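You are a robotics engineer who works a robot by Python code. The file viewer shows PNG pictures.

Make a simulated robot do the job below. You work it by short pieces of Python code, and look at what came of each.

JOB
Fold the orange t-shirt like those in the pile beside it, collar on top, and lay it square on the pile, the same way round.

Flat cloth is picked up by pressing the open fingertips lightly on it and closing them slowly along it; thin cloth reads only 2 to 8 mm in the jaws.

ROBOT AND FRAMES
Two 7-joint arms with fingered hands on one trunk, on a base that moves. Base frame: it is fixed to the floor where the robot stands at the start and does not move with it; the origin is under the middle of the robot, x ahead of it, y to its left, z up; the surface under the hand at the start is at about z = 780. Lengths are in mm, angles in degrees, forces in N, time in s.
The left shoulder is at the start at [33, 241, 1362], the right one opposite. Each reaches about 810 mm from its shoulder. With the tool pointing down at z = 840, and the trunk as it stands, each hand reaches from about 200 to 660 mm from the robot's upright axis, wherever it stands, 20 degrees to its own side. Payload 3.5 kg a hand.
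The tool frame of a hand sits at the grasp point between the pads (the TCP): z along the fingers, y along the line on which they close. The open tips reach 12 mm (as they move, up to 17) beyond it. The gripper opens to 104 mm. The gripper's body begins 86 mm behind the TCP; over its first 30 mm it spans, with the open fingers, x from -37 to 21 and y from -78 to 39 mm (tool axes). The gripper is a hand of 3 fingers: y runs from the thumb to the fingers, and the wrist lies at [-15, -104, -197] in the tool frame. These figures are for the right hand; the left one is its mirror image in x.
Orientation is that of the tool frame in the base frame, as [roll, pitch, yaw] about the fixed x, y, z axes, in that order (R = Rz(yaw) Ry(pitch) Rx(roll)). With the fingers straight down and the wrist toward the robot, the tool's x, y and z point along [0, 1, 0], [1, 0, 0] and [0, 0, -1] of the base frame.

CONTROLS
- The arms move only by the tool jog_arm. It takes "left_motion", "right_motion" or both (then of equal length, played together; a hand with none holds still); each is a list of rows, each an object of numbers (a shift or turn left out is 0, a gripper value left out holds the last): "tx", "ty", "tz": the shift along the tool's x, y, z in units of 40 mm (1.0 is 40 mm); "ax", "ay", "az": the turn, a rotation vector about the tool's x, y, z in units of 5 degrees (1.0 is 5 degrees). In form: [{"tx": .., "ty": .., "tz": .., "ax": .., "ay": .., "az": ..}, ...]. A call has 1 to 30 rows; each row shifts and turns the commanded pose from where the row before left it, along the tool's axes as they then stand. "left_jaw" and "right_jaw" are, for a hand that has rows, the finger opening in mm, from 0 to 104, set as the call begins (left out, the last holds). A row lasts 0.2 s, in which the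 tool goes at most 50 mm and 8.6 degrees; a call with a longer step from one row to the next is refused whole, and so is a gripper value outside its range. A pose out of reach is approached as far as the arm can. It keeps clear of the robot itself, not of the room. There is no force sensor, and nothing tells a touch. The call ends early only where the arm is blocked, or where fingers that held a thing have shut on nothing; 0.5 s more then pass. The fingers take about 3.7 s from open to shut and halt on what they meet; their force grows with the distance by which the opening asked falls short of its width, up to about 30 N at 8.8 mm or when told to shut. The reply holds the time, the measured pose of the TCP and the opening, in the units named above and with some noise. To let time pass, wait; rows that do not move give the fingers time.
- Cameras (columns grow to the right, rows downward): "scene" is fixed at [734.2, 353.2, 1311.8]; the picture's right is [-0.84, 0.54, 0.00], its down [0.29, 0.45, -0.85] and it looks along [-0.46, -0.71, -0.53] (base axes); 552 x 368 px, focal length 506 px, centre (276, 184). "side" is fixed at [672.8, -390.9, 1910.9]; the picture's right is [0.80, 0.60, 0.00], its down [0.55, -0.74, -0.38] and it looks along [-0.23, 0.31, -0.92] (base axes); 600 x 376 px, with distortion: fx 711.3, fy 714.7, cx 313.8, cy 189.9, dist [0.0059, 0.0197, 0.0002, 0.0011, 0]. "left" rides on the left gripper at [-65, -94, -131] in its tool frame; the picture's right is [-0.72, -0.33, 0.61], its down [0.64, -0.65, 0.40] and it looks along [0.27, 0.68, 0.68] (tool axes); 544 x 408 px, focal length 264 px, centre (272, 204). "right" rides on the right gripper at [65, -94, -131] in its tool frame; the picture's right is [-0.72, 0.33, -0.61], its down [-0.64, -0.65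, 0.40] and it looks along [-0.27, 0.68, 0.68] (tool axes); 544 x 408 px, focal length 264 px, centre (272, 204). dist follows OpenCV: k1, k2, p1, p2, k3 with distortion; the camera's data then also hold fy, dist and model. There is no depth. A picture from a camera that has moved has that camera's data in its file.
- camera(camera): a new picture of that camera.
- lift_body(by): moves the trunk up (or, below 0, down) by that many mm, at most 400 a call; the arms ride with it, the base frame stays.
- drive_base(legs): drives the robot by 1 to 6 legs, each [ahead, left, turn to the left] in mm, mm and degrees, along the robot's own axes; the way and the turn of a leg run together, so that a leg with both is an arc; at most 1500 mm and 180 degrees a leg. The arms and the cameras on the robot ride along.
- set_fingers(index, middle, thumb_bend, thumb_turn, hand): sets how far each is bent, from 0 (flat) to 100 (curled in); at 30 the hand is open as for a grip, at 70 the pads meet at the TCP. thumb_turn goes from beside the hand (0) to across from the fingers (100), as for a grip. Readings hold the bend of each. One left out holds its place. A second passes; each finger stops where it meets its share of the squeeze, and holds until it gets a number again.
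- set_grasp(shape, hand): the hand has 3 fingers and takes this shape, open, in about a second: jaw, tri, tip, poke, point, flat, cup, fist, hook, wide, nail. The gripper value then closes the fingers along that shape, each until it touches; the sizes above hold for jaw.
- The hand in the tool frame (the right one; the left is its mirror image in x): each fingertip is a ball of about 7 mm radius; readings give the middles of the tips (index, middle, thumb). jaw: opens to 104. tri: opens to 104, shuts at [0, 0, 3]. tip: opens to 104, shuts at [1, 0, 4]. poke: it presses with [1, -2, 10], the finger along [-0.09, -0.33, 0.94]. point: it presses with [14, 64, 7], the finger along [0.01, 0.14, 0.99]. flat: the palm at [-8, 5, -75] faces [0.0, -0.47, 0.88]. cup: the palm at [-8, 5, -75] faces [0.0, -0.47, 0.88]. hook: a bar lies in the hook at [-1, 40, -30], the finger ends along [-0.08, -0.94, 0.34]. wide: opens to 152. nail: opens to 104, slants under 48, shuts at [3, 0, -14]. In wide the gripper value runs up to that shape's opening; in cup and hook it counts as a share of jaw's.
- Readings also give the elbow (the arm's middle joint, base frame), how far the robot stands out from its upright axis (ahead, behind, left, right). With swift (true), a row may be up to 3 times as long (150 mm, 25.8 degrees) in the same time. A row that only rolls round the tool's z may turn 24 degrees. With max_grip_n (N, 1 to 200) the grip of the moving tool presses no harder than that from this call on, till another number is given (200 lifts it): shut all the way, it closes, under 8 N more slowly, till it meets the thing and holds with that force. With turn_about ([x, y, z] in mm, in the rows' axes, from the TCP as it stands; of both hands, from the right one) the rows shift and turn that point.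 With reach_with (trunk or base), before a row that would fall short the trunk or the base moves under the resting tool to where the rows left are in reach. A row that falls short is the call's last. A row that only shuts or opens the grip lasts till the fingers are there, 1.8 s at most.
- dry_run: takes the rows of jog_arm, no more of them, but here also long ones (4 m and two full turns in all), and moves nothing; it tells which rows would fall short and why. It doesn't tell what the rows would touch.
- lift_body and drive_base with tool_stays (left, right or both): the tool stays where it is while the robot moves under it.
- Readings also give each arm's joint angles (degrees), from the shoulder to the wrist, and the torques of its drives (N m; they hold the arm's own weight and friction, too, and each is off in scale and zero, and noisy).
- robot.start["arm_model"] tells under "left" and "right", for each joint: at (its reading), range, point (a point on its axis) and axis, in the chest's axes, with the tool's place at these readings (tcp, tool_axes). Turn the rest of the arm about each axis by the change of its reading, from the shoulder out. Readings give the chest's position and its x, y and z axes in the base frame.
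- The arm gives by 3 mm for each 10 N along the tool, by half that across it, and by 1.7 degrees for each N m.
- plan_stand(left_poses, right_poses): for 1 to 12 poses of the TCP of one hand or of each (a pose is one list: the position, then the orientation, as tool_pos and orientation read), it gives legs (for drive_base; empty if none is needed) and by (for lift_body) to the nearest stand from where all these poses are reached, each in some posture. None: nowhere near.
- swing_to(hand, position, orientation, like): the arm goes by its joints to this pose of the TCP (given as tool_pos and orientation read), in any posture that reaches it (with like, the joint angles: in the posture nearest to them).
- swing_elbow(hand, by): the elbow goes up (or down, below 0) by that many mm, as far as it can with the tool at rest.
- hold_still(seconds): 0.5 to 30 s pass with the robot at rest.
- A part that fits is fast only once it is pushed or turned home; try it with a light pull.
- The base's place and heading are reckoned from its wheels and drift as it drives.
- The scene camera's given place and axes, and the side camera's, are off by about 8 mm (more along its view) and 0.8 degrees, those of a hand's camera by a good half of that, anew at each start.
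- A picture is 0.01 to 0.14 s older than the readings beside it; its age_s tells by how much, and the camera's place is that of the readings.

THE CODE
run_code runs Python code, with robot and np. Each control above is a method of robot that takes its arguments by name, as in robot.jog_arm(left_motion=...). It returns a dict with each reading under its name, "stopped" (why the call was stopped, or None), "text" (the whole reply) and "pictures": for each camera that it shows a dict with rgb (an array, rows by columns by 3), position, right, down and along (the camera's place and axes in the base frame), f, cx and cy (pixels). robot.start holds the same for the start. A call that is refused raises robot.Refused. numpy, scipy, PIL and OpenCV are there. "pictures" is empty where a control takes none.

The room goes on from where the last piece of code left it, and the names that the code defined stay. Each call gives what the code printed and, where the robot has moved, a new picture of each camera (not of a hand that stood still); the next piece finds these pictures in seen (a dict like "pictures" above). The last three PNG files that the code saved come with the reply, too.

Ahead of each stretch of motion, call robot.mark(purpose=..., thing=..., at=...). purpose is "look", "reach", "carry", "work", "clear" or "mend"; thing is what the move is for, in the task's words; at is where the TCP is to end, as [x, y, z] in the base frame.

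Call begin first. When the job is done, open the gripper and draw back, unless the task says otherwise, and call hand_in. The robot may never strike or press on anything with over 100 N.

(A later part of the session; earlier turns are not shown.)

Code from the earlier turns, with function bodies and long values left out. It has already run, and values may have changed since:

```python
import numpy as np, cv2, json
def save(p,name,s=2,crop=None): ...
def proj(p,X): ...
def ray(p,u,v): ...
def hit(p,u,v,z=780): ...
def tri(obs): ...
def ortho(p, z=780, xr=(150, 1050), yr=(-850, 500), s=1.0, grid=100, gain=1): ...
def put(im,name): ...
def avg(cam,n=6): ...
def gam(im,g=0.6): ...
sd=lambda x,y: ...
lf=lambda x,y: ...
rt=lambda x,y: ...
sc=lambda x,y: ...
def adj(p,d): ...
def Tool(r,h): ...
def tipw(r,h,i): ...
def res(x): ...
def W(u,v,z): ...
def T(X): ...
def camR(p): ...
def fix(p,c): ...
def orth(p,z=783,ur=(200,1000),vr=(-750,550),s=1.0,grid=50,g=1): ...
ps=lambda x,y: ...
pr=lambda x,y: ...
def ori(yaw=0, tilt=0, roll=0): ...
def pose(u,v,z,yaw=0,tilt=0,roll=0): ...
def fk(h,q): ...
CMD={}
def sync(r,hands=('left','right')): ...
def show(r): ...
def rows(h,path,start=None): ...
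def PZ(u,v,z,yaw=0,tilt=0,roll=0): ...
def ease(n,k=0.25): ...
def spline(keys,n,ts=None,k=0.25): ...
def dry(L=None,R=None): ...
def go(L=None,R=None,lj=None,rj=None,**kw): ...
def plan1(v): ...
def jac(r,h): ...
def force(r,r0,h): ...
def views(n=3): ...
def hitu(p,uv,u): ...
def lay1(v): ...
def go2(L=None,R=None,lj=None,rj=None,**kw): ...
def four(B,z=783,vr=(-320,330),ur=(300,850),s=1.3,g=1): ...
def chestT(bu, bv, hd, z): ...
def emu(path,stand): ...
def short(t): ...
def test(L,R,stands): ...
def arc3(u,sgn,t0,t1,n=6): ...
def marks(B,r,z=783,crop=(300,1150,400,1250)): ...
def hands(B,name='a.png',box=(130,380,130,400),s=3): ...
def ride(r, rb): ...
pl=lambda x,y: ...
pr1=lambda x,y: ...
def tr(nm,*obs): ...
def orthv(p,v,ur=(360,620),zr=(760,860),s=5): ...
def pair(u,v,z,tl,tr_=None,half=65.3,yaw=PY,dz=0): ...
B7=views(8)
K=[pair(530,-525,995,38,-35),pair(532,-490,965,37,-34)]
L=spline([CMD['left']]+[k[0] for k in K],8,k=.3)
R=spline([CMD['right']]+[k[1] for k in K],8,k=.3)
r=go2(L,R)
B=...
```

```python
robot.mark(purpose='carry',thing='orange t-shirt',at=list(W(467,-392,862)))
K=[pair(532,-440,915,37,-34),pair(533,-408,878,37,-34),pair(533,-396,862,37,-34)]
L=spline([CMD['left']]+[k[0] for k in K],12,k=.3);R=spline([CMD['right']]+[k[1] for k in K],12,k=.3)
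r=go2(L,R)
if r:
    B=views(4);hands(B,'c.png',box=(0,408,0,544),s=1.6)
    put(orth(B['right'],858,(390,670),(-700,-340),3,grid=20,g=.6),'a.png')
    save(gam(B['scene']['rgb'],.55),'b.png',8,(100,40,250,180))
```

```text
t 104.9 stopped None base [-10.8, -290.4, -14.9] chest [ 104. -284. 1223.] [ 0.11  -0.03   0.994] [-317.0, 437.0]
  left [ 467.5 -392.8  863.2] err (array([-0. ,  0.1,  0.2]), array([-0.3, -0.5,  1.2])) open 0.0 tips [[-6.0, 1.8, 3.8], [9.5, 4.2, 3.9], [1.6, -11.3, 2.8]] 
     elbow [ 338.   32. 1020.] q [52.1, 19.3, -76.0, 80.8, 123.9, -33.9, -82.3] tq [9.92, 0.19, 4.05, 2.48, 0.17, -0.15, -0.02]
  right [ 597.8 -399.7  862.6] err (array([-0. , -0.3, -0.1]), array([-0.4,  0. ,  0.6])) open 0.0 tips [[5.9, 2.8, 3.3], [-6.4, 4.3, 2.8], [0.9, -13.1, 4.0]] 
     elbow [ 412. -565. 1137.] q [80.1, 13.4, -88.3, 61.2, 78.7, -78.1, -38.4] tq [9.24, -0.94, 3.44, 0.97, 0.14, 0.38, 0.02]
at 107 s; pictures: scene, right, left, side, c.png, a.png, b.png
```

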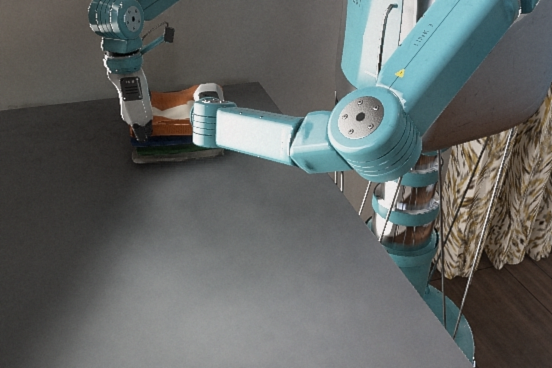

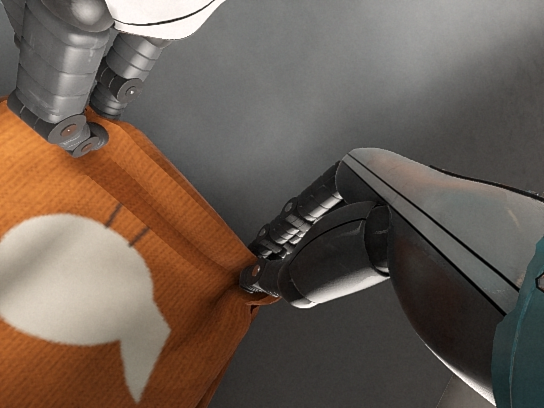

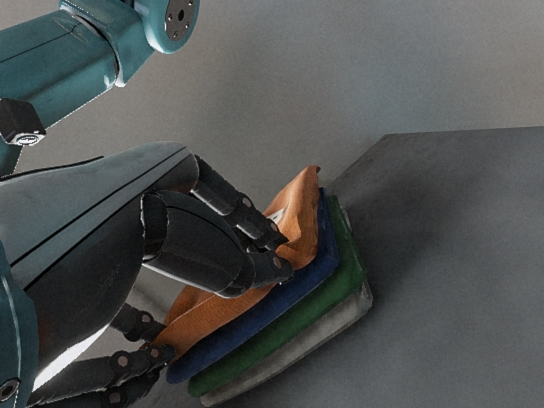

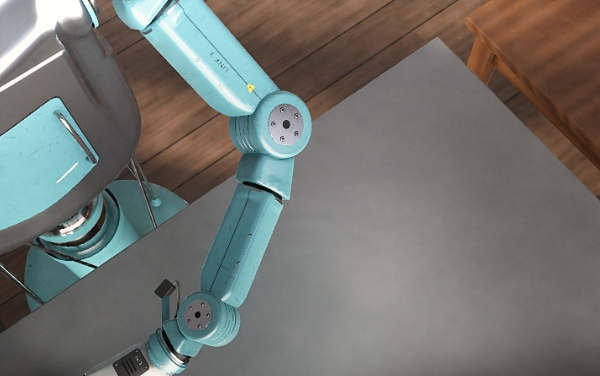

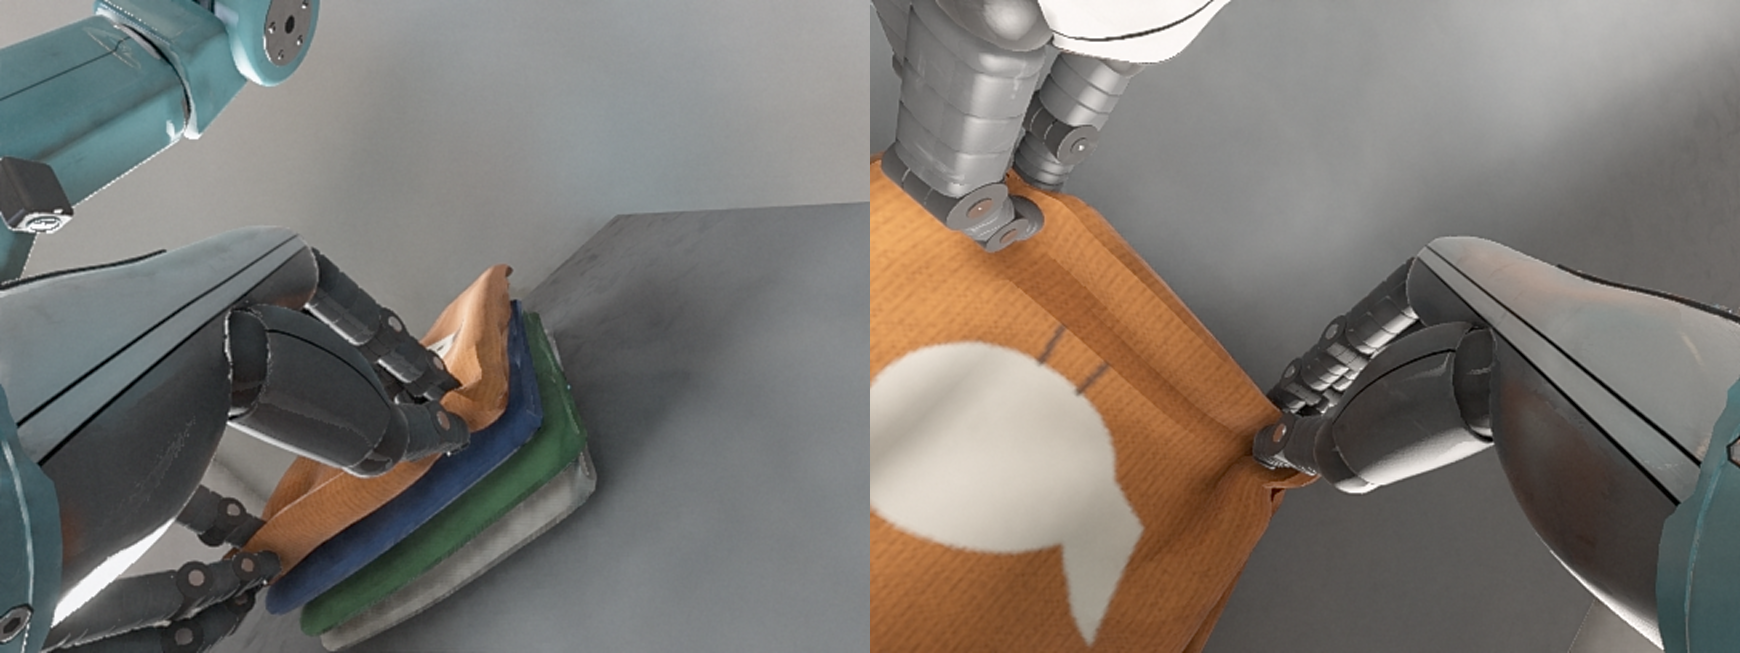

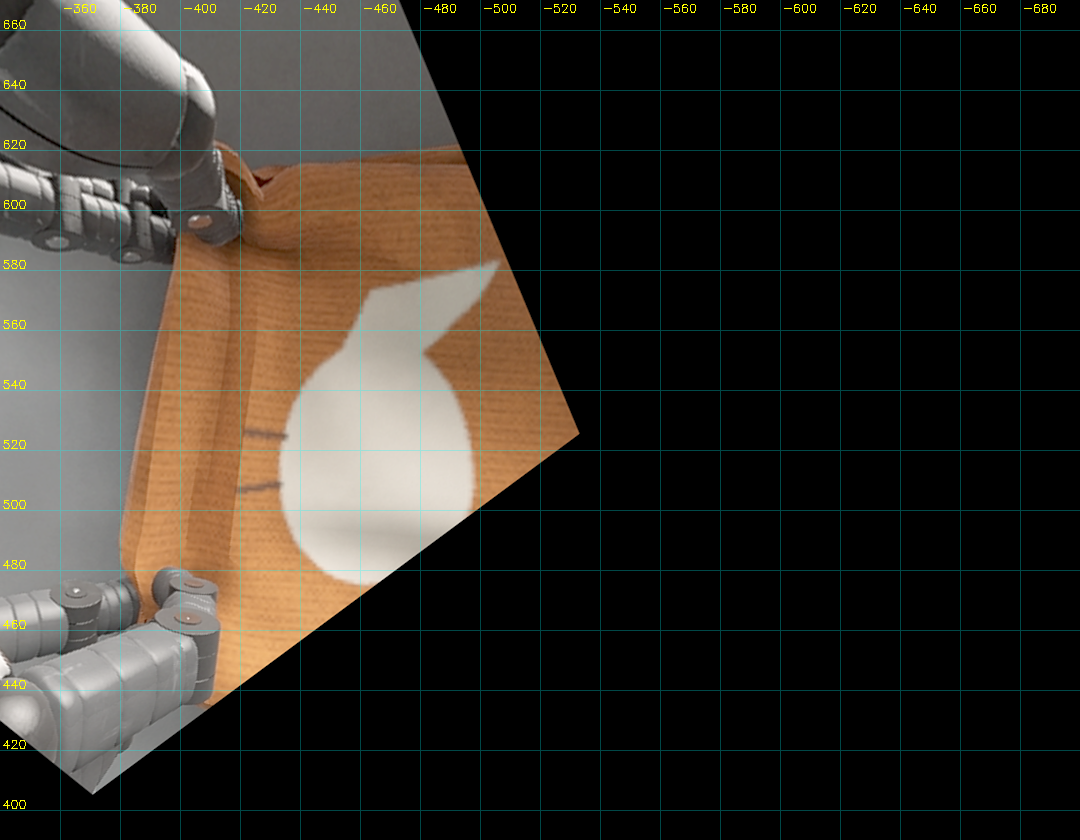

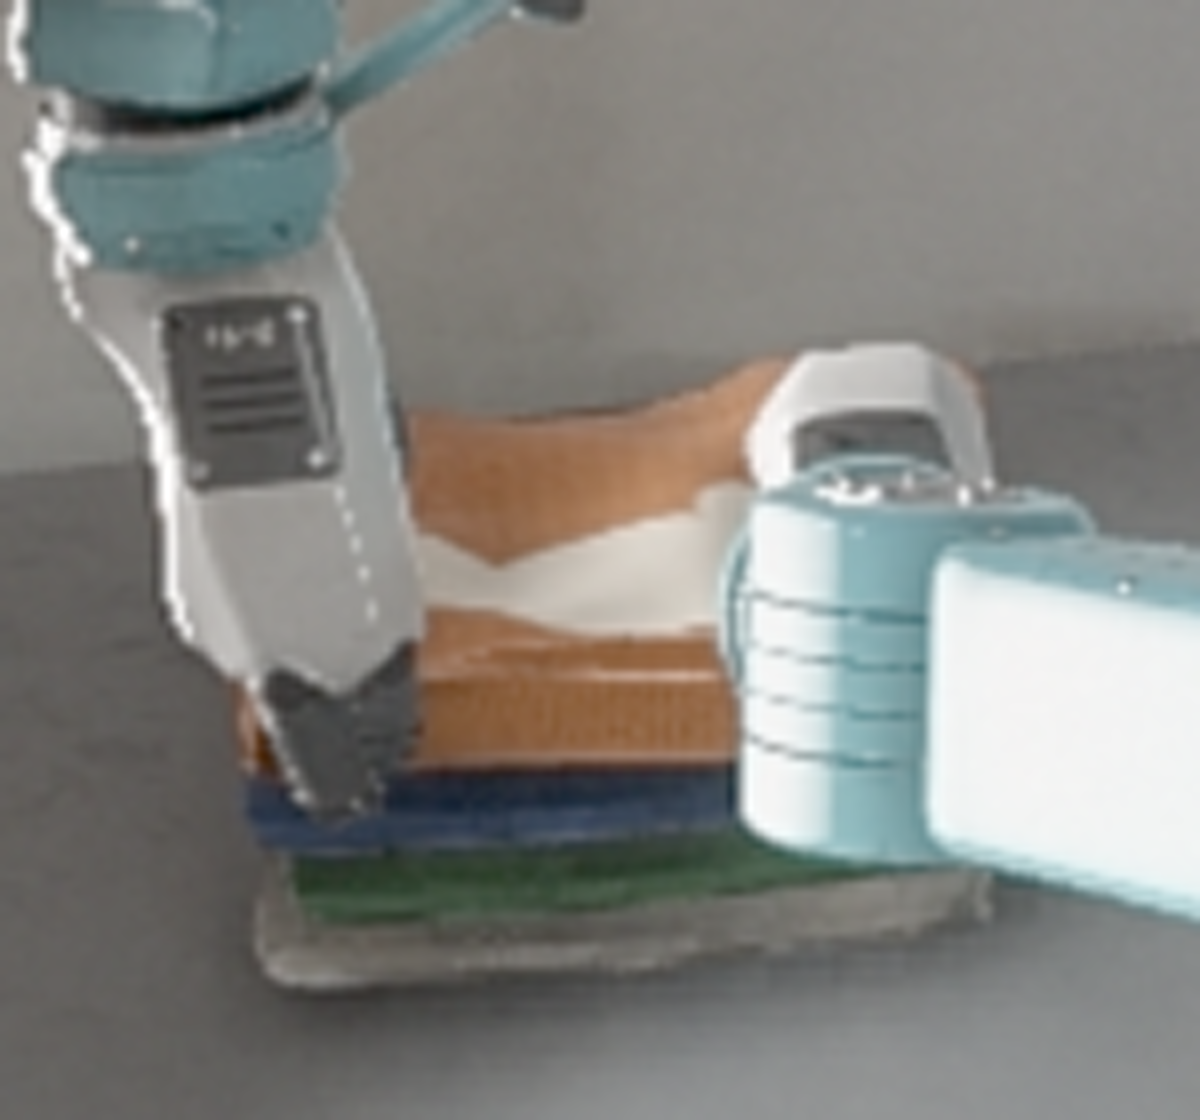

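```python
K=[pair(533,-397,856,37,-34)]
L=spline([CMD['left'],K[0][0]],3);R=spline([CMD['right'],K[0][1]],3)
r=go2(L,R)
robot.mark(purpose='clear',thing='orange t-shirt',at=list(W(440,-280,960)))
K=[pair(533,-396,857,37,-34),pair(533,-394,859,37,-34),pair(533,-391,862,37,-34),pair(534,-387,866,37,-34),pair(534,-381,873,37,-34),pair(534,-372,885,36,-33),pair(535,-362,903,35,-33)]
L=[k[0] for k in K];R=[k[1] for k in K]
L+=spline([L[-1],PZ(455,-325,945,-91,28),PZ(435,-270,975,-90,20)],8,k=.15)
R+=spline([R[-1],PZ(604,-372,970,87,-32),PZ(610,-420,1060,87,-30)],8,k=.15)
r=go2(L,R,lj=40,rj=40)
if r:
    B=views(5);hands(B,'c.png',box=(0,408,0,544),s=1.6)
    put(orth(B['right'],860,(390,670),(-700,-340),3,grid=20,g=.6),'a.png')
    save(gam(B['scene']['rgb'],.55),'b.png',8,(100,50,250,180))
```

```text
t 111.1 stopped None base [-10.8, -290.3, -14.9] chest [ 103. -283. 1223.] [ 0.11  -0.029  0.994] [-317.0, 437.0]
  left [ 467.2 -392.7  859.6] err (array([-0.1,  0.1,  0.2]), array([-0.6,  0.5,  3.6])) open 0.0 tips [[-6.0, 1.8, 3.8], [9.5, 4.2, 3.9], [1.6, -11.3, 2.8]] 
     elbow [ 335.   29. 1017.] q [51.5, 18.9, -75.6, 80.0, 124.0, -34.3, -83.3] tq [8.22, 0.16, 2.81, 1.41, -0.31, -0.11, -0.11]
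  right [ 597.7 -399.9  858.9] err (array([-0. , -0.4, -0.1]), array([-0.5,  0.9,  2.9])) open 0.0 tips [[5.9, 2.8, 3.3], [-6.4, 4.3, 2.8], [0.9, -13.1, 4.0]] 
     elbow [ 412. -564. 1135.] q [79.7, 13.3, -88.3, 60.8, 78.4, -77.7, -38.6] tq [8.29, -0.26, 2.81, 0.9, 0.03, 0.36, 0.01]
t 114.8 stopped None base [-10.8, -290.4, -14.9] chest [ 104. -284. 1222.] [ 0.111 -0.03   0.993] [-317.0, 437.0]
  left [ 434.4 -269.7  975.6] err (array([-0.2,  0.1, -0.1]), array([-0.6,  0.3,  0.6])) open 40.5 tips [[-6.2, 27.0, 3.9], [11.0, 27.6, 4.7], [0.3, -27.6, 3.9]] 
     elbow [ 349.  153. 1174.] q [85.8, 45.5, -96.6, 118.8, 104.5, -28.0, -33.8] tq [10.52, -0.44, 5.83, 0.84, 0.26, 0.56, 0.02]
  right [ 609.5 -420.  1060.4] err (array([ 0. ,  0.1, -0.3]), array([-0.5,  0. ,  0.4])) open 42.5 tips [[5.8, 27.0, 4.9], [-11.0, 27.0, 4.1], [0.0, -27.8, 2.3]] 
     elbow [ 420. -595. 1234.] q [98.2, 19.1, -79.6, 66.5, 91.5, -95.3, -39.1] tq [10.33, -0.01, 3.89, 0.68, 0.23, 0.01, 0.07]
at 115 s; pictures: scene, right, left, side, c.png, a.png, b.png
```

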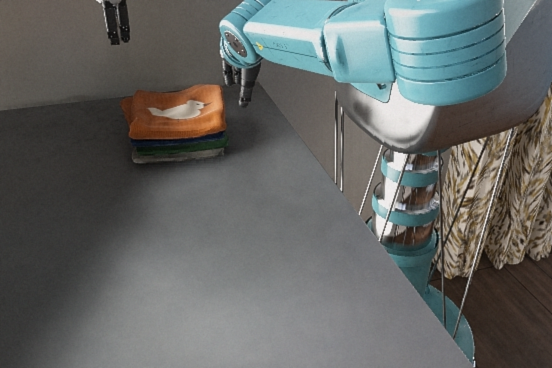

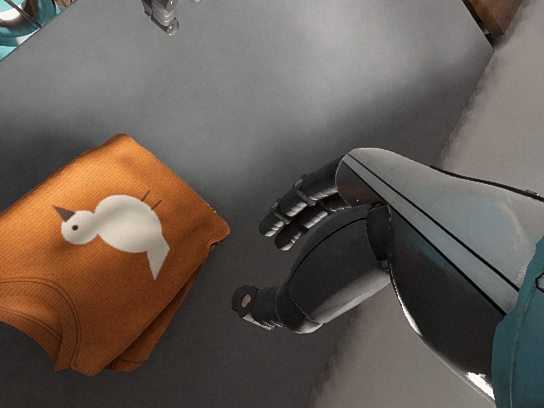

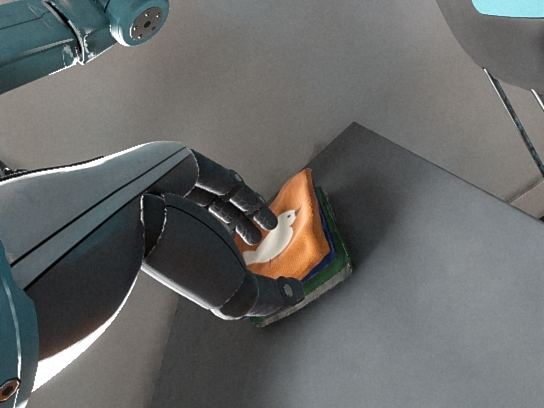

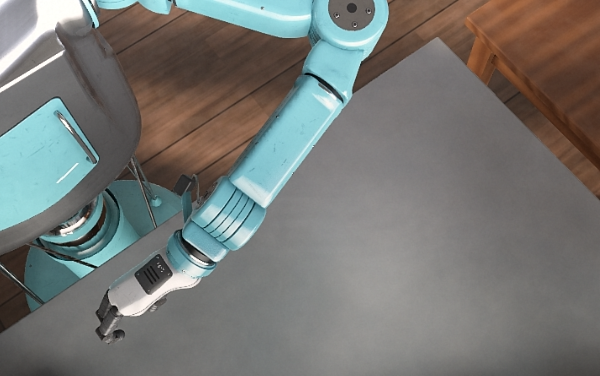

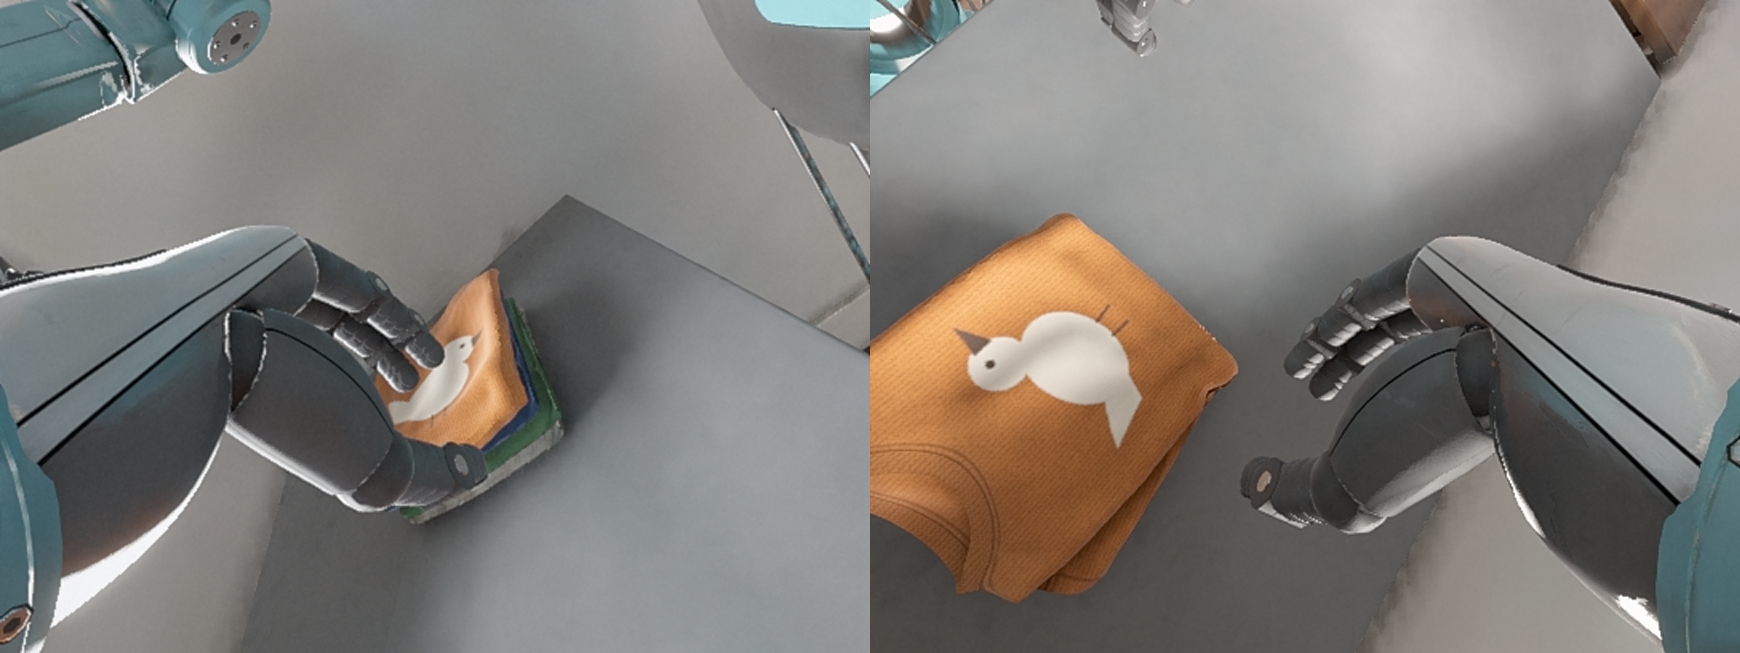

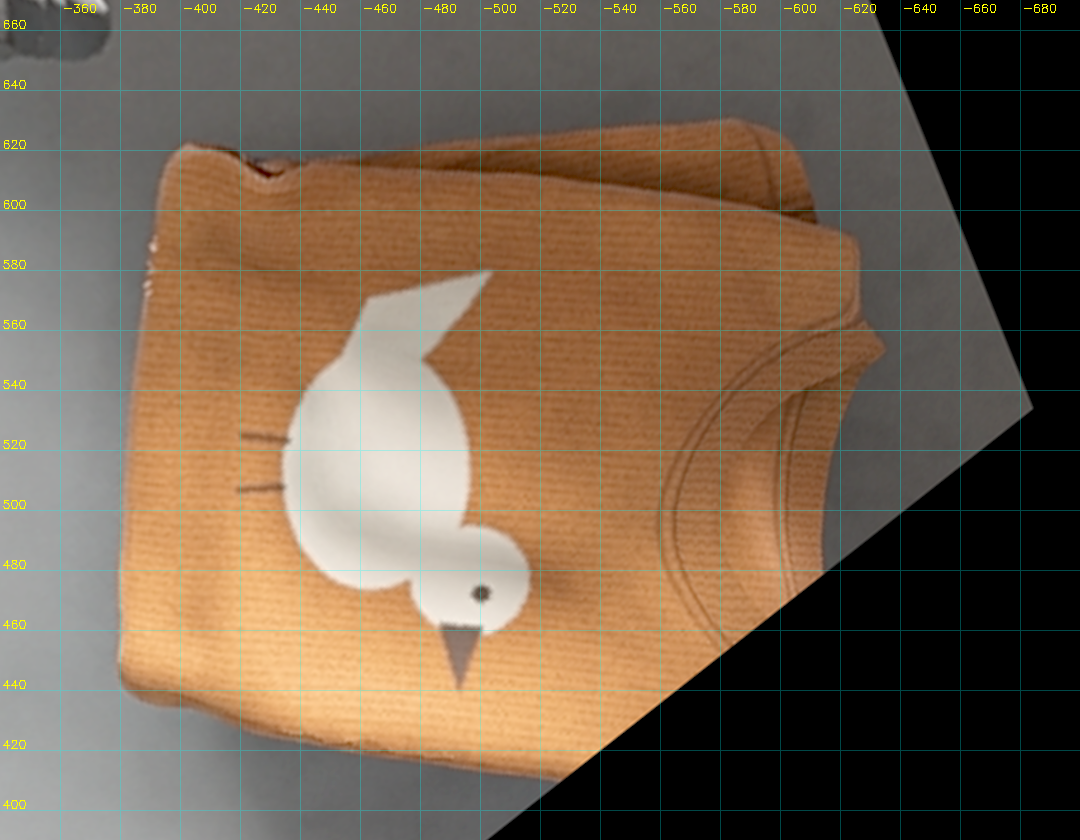

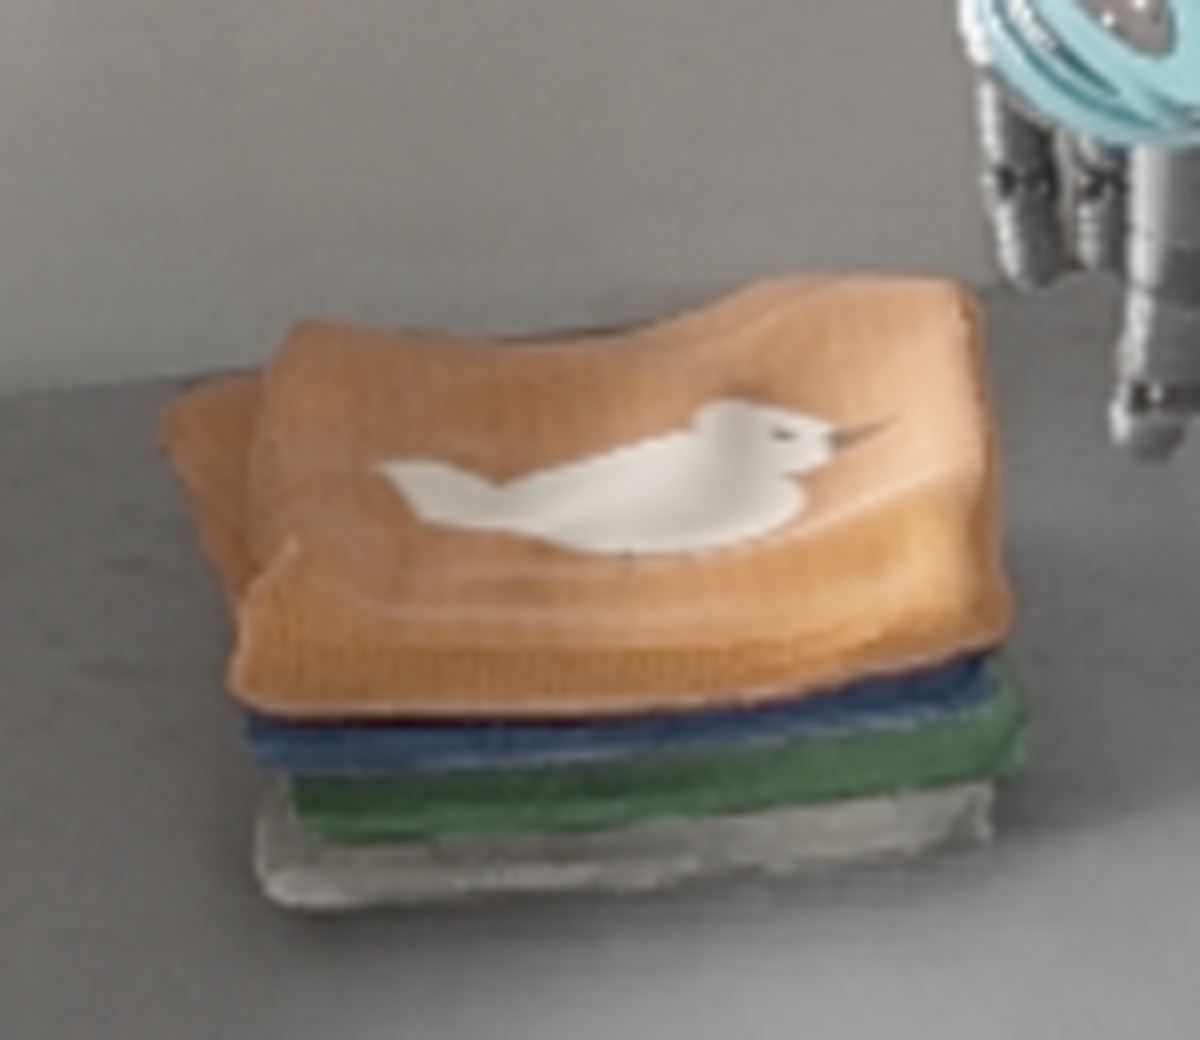

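```python
B8=views(8)
save(gam(B8['right']['rgb'],.6),'a.png',5,(0,120,250,400))
save(gam(B8['left']['rgb'],.6),'b.png',8,(225,150,375,340))
save(gam(B8['scene']['rgb'],.55),'c.png',12,(112,75,240,170))
```

```text
at 115 s; pictures: a.png, b.png, c.png
```

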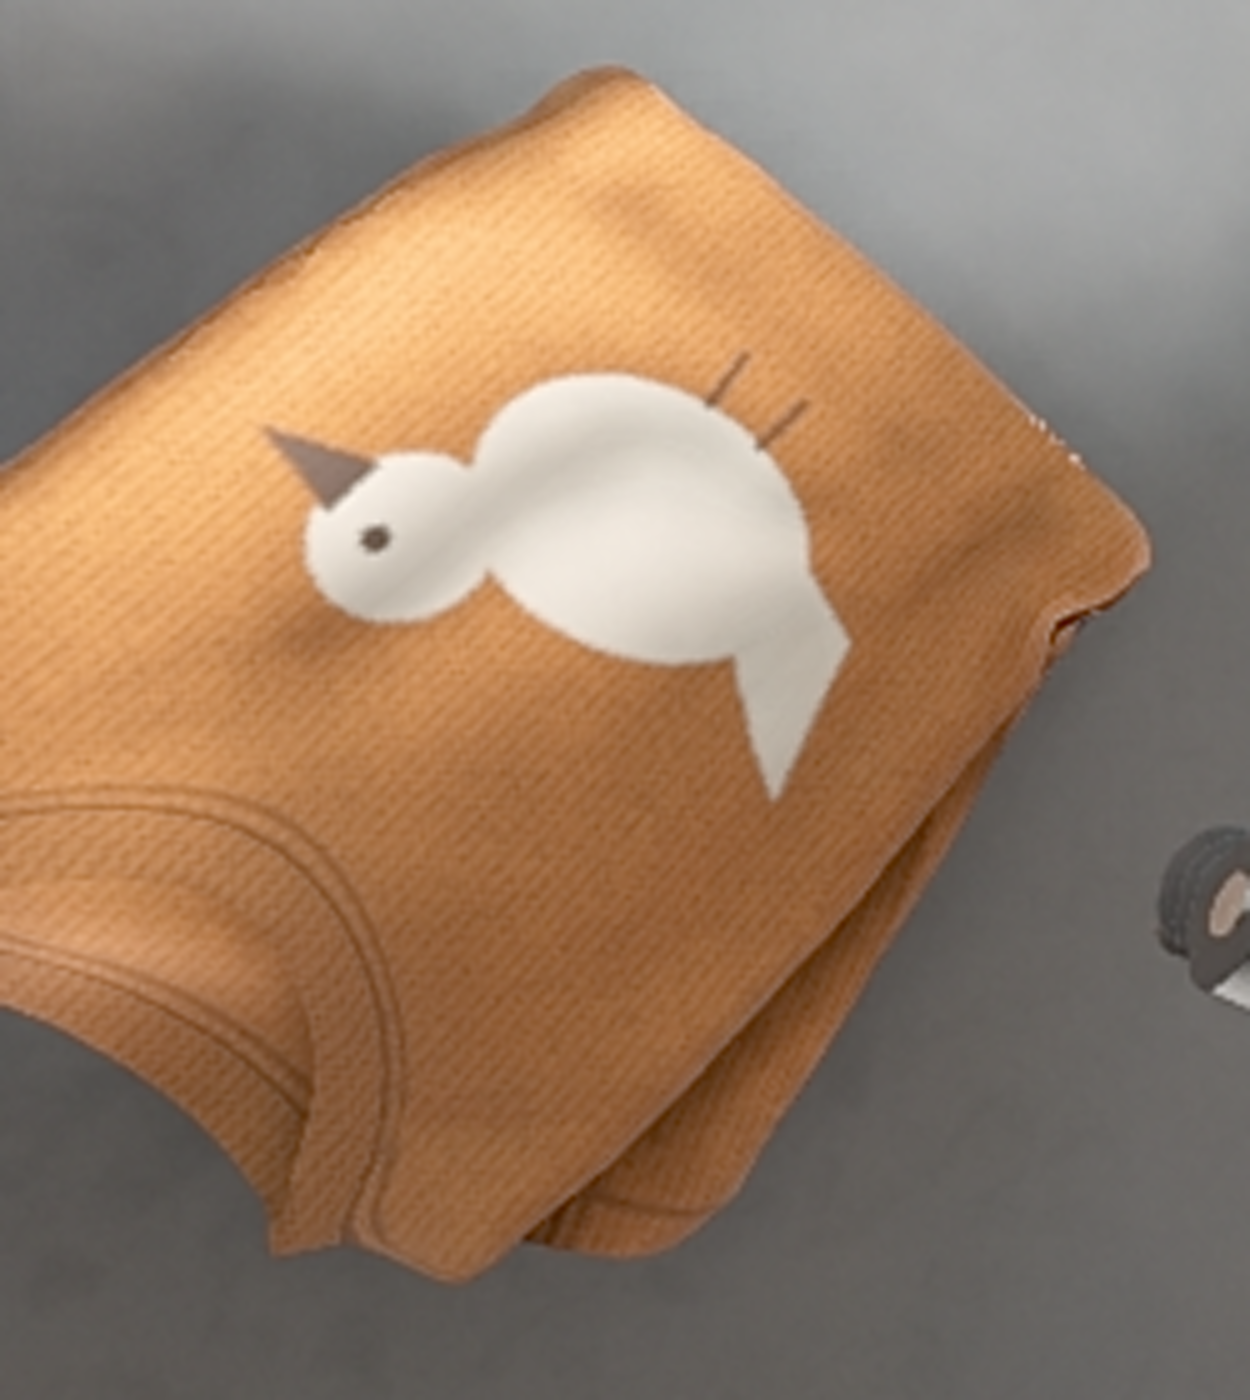

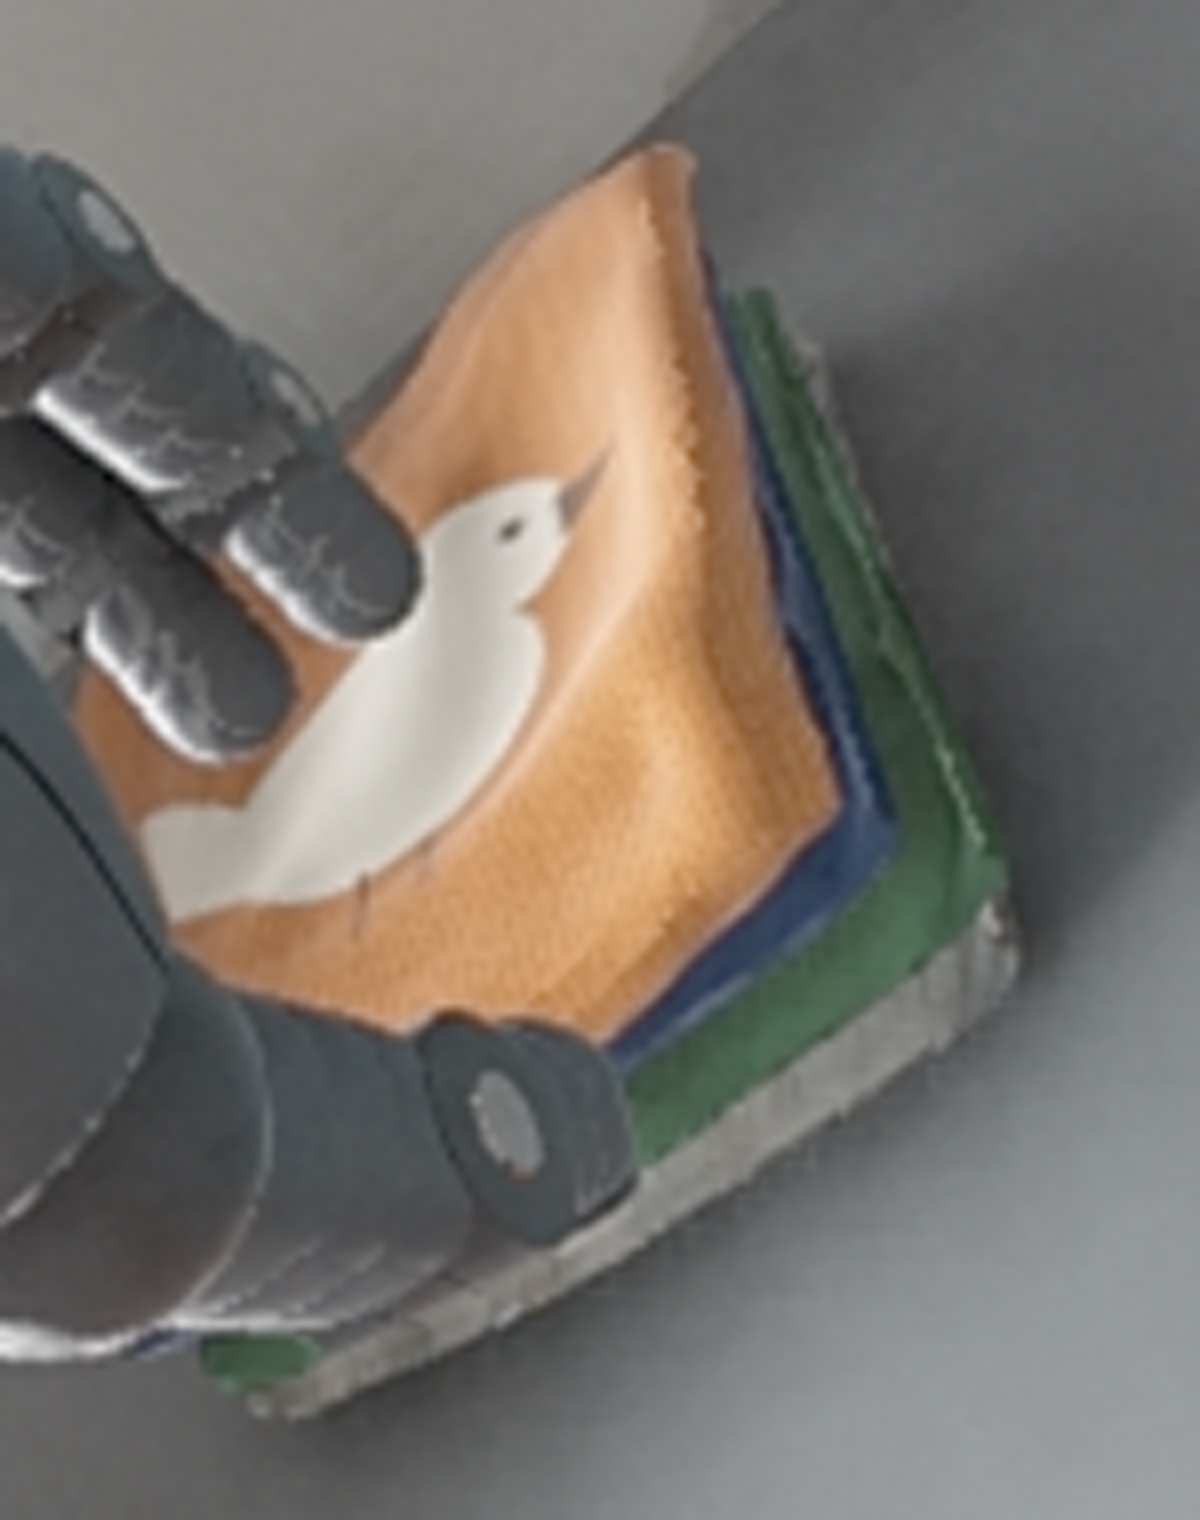

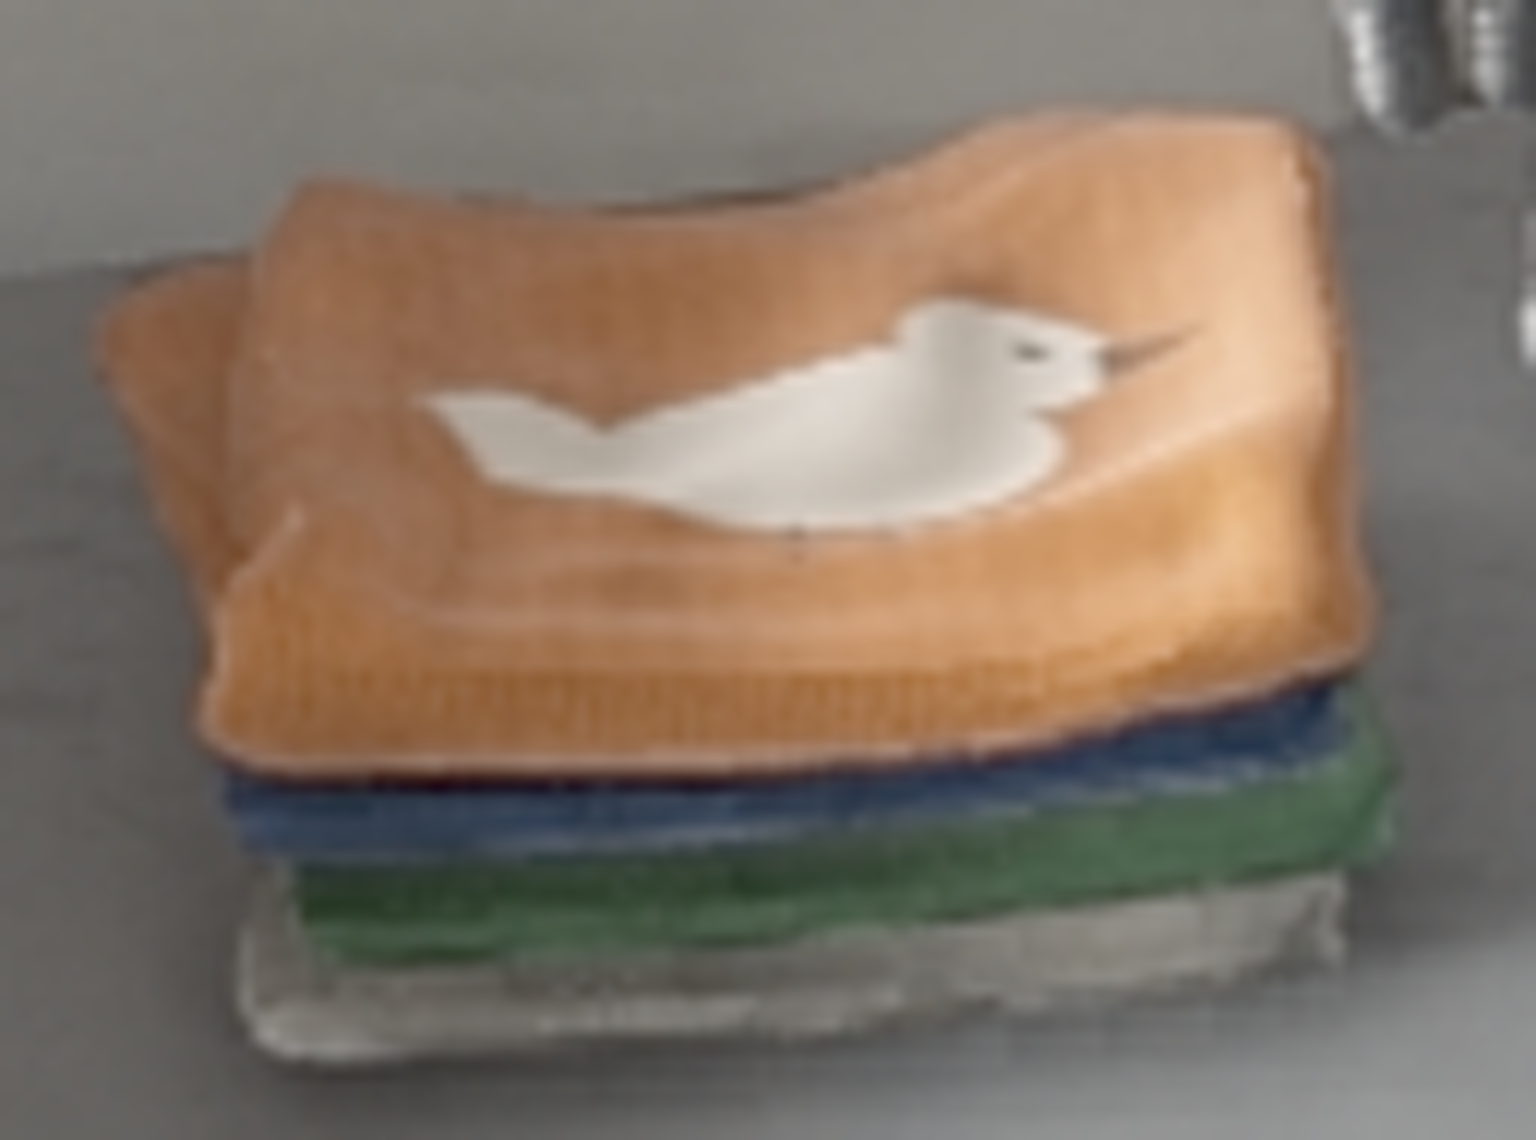

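```python
ra=lambda x,y:(B8['right'],x/5,120+y/5); la=lambda x,y:(B8['left'],225+x/8,150+y/8); sa=lambda x,y:(B8['scene'],112+x/12,75+y/12)
tr('eye',ra(374,539),la(511,529),sa(1030,351))
tr('eye rl',ra(374,539),la(511,529))
tr('beak',ra(266,427),la(615,445),sa(1205,327))
tr('beak rl',ra(266,427),la(615,445))
tr('tail',ra(773,802),sa(415,400))
tr('leg',ra(806,401),la(358,935),sa(797,560))
tr('far shoulder',ra(462,1282),sa(310,182))
tr('hem far corner',ra(735,1195),sa(98,335))
tr('near shoulder',la(670,148),sa(1290,120))
tr('near fold corner',ra(605,66),la(838,805),sa(1372,630))
tr('far fold corner',ra(1150,560),sa(200,725))
for z in(845,860,875):
    print(z,[T(hit(*ra(*q),z=z)).round(0)[:2] for q in[(0,465),(300,250),(462,1282),(735,1195),(660,1255)]],[T(hit(*la(*q),z=z)).round(0)[:2] for q in[(693,160),(750,450)]])
```

```text
eye [ 476.5 -500.   859.8] [4.7, 3.4, 4.1]
eye rl [ 475.3 -498.5  864.7] [2.9, 2.9]
beak [ 446.2 -491.   864.2] [4.8, 3.4, 3.9]
beak rl [ 445.6 -489.8  868.6] [3.2, 3.2]
tail [ 583.3 -505.1  858.2] [3.6, 3.6]
leg [ 529.2 -419.6  862.1] [4.6, 3.5, 3.9]
far shoulder [ 594.  -630.   851.8] [2.8, 2.8]
hem far corner [ 637.7 -593.5  840.5] [2.5, 2.5]
near shoulder [ 409.9 -600.8  855.3] [1.2, 1.2]
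near fold corner [ 440.7 -381.5  852.7] [3.6, 2.5, 2.4]
far fold corner [ 627.3 -400.8  851.1] [4.1, 4.1]
845 [array([ 404., -530.]), array([ 415., -459.]), array([ 592., -633.]), array([ 634., -591.]), array([ 627., -610.])] [array([ 409., -612.]), array([ 431., -491.])]
860 [array([ 409., -526.]), array([ 420., -457.]), array([ 590., -625.]), array([ 630., -585.]), array([ 624., -603.])] [array([ 406., -579.]), array([ 427., -467.])]
875 [array([ 415., -522.]), array([ 425., -456.]), array([ 588., -617.]), array([ 627., -578.]), array([ 621., -596.])] [array([ 404., -547.]), array([ 423., -443.])]
at 115 s; pictures: none, as the robot has not moved
```

```python
def sq(ul,ur,zl,zr): return PZ(ul,-556,zl,-103,14),PZ(ur,-562,zr,82,-2)
K=[sq(385,650,930,930),sq(378,658,850,841),sq(409,624,850,841),sq(385,650,860,851),sq(385,650,930,930)]
L=[k[0] for k in K];R=[k[1] for k in K]
print(short(robot.dry_run(left_motion=rows('left',L),right_motion=rows('right',R))['text']))
for st in[(65,-283,0,1185),(65,-320,0,1222),(65,-320,0,1185),(90,-320,0,1222)]:
    print(st,test(L,R,st))
```

```text
every row is in reach
(65, -283, 0, 1185) every row is in reach
(65, -320, 0, 1222) every row is in reach
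(65, -320, 0, 1185) every row is in reach
(90, -320, 0, 1222) every row is in reach
at 115 s; pictures: scene, side
```

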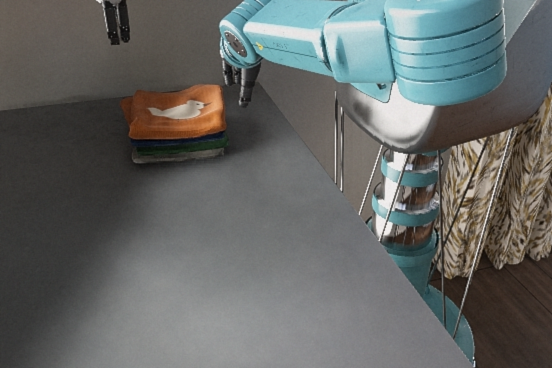

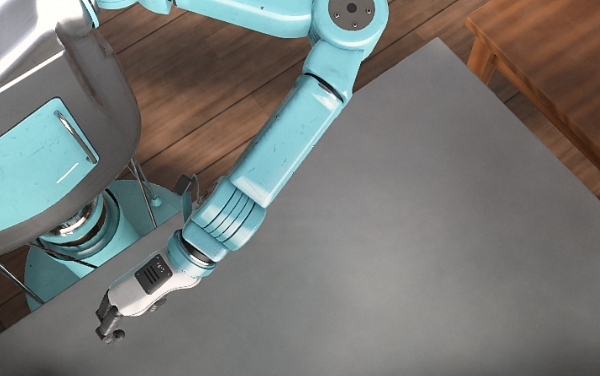

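```python
robot.mark(purpose='reach',thing='orange t-shirt',at=list(W(658,-562,841)))
a=sq(383,652,905,915);b=sq(378,658,850,841)
L=spline([CMD['left'],PZ(400,-460,945,-98,17),a[0],b[0]],14)
R=spline([CMD['right'],PZ(635,-510,985,84,-14),a[1],b[1]],14)
r=go2(L,R)
if r:
    print(r['stands out'])
    B=views(5);hands(B,'c.png',box=(0,408,0,544),s=1.6)
    save(gam(B['scene']['rgb'],.55),'b.png',8,(90,50,260,180))
    for h in('left','right'): print(h,[T(tipw(r,h,i)).round(1) for i in range(3)])
```

```text
t 118.1 stopped None base [-10.8, -290.4, -14.9] chest [ 104. -284. 1223.] [ 0.11  -0.03   0.994] [-317.0, 437.0]
  left [ 377.9 -556.5  849.9] err (array([-0. ,  0. , -0.1]), array([-0.1, -0.5, -0.1])) open 40.5 tips [[-6.2, 27.0, 3.9], [11.0, 27.6, 4.7], [0.3, -27.6, 3.9]] 
     elbow [ 361. -147. 1066.] q [63.8, -14.9, -91.9, 64.3, 86.4, -37.1, -36.7] tq [9.92, -5.43, 4.87, 2.51, 0.35, 0.66, 0.0]
  right [ 657.3 -562.4  841.2] err (array([ 0. ,  0.2, -0.2]), array([-0.7, -0.4,  0.2])) open 42.5 tips [[5.8, 27.0, 4.9], [-11.0, 27.0, 4.1], [0.0, -27.8, 2.3]] 
     elbow [ 394. -618. 1120.] q [73.5, 23.4, -64.9, 21.7, 104.0, -76.2, -94.5] tq [9.84, 1.52, 1.25, 2.35, 0.41, -0.01, 0.07]
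[640.0, 240.0, 300.0, 440.0]
left [array([ 365.8, -581.6,  852.6]), array([ 382.4, -586.1,  852. ]), array([ 384. , -531.4,  839.4])]
right [array([ 655.1, -535.1,  835.4]), array([ 671.8, -537.3,  836.1]), array([ 653.5, -590.1,  839.9])]
at 118 s; pictures: scene, right, left, side, c.png, b.png
```

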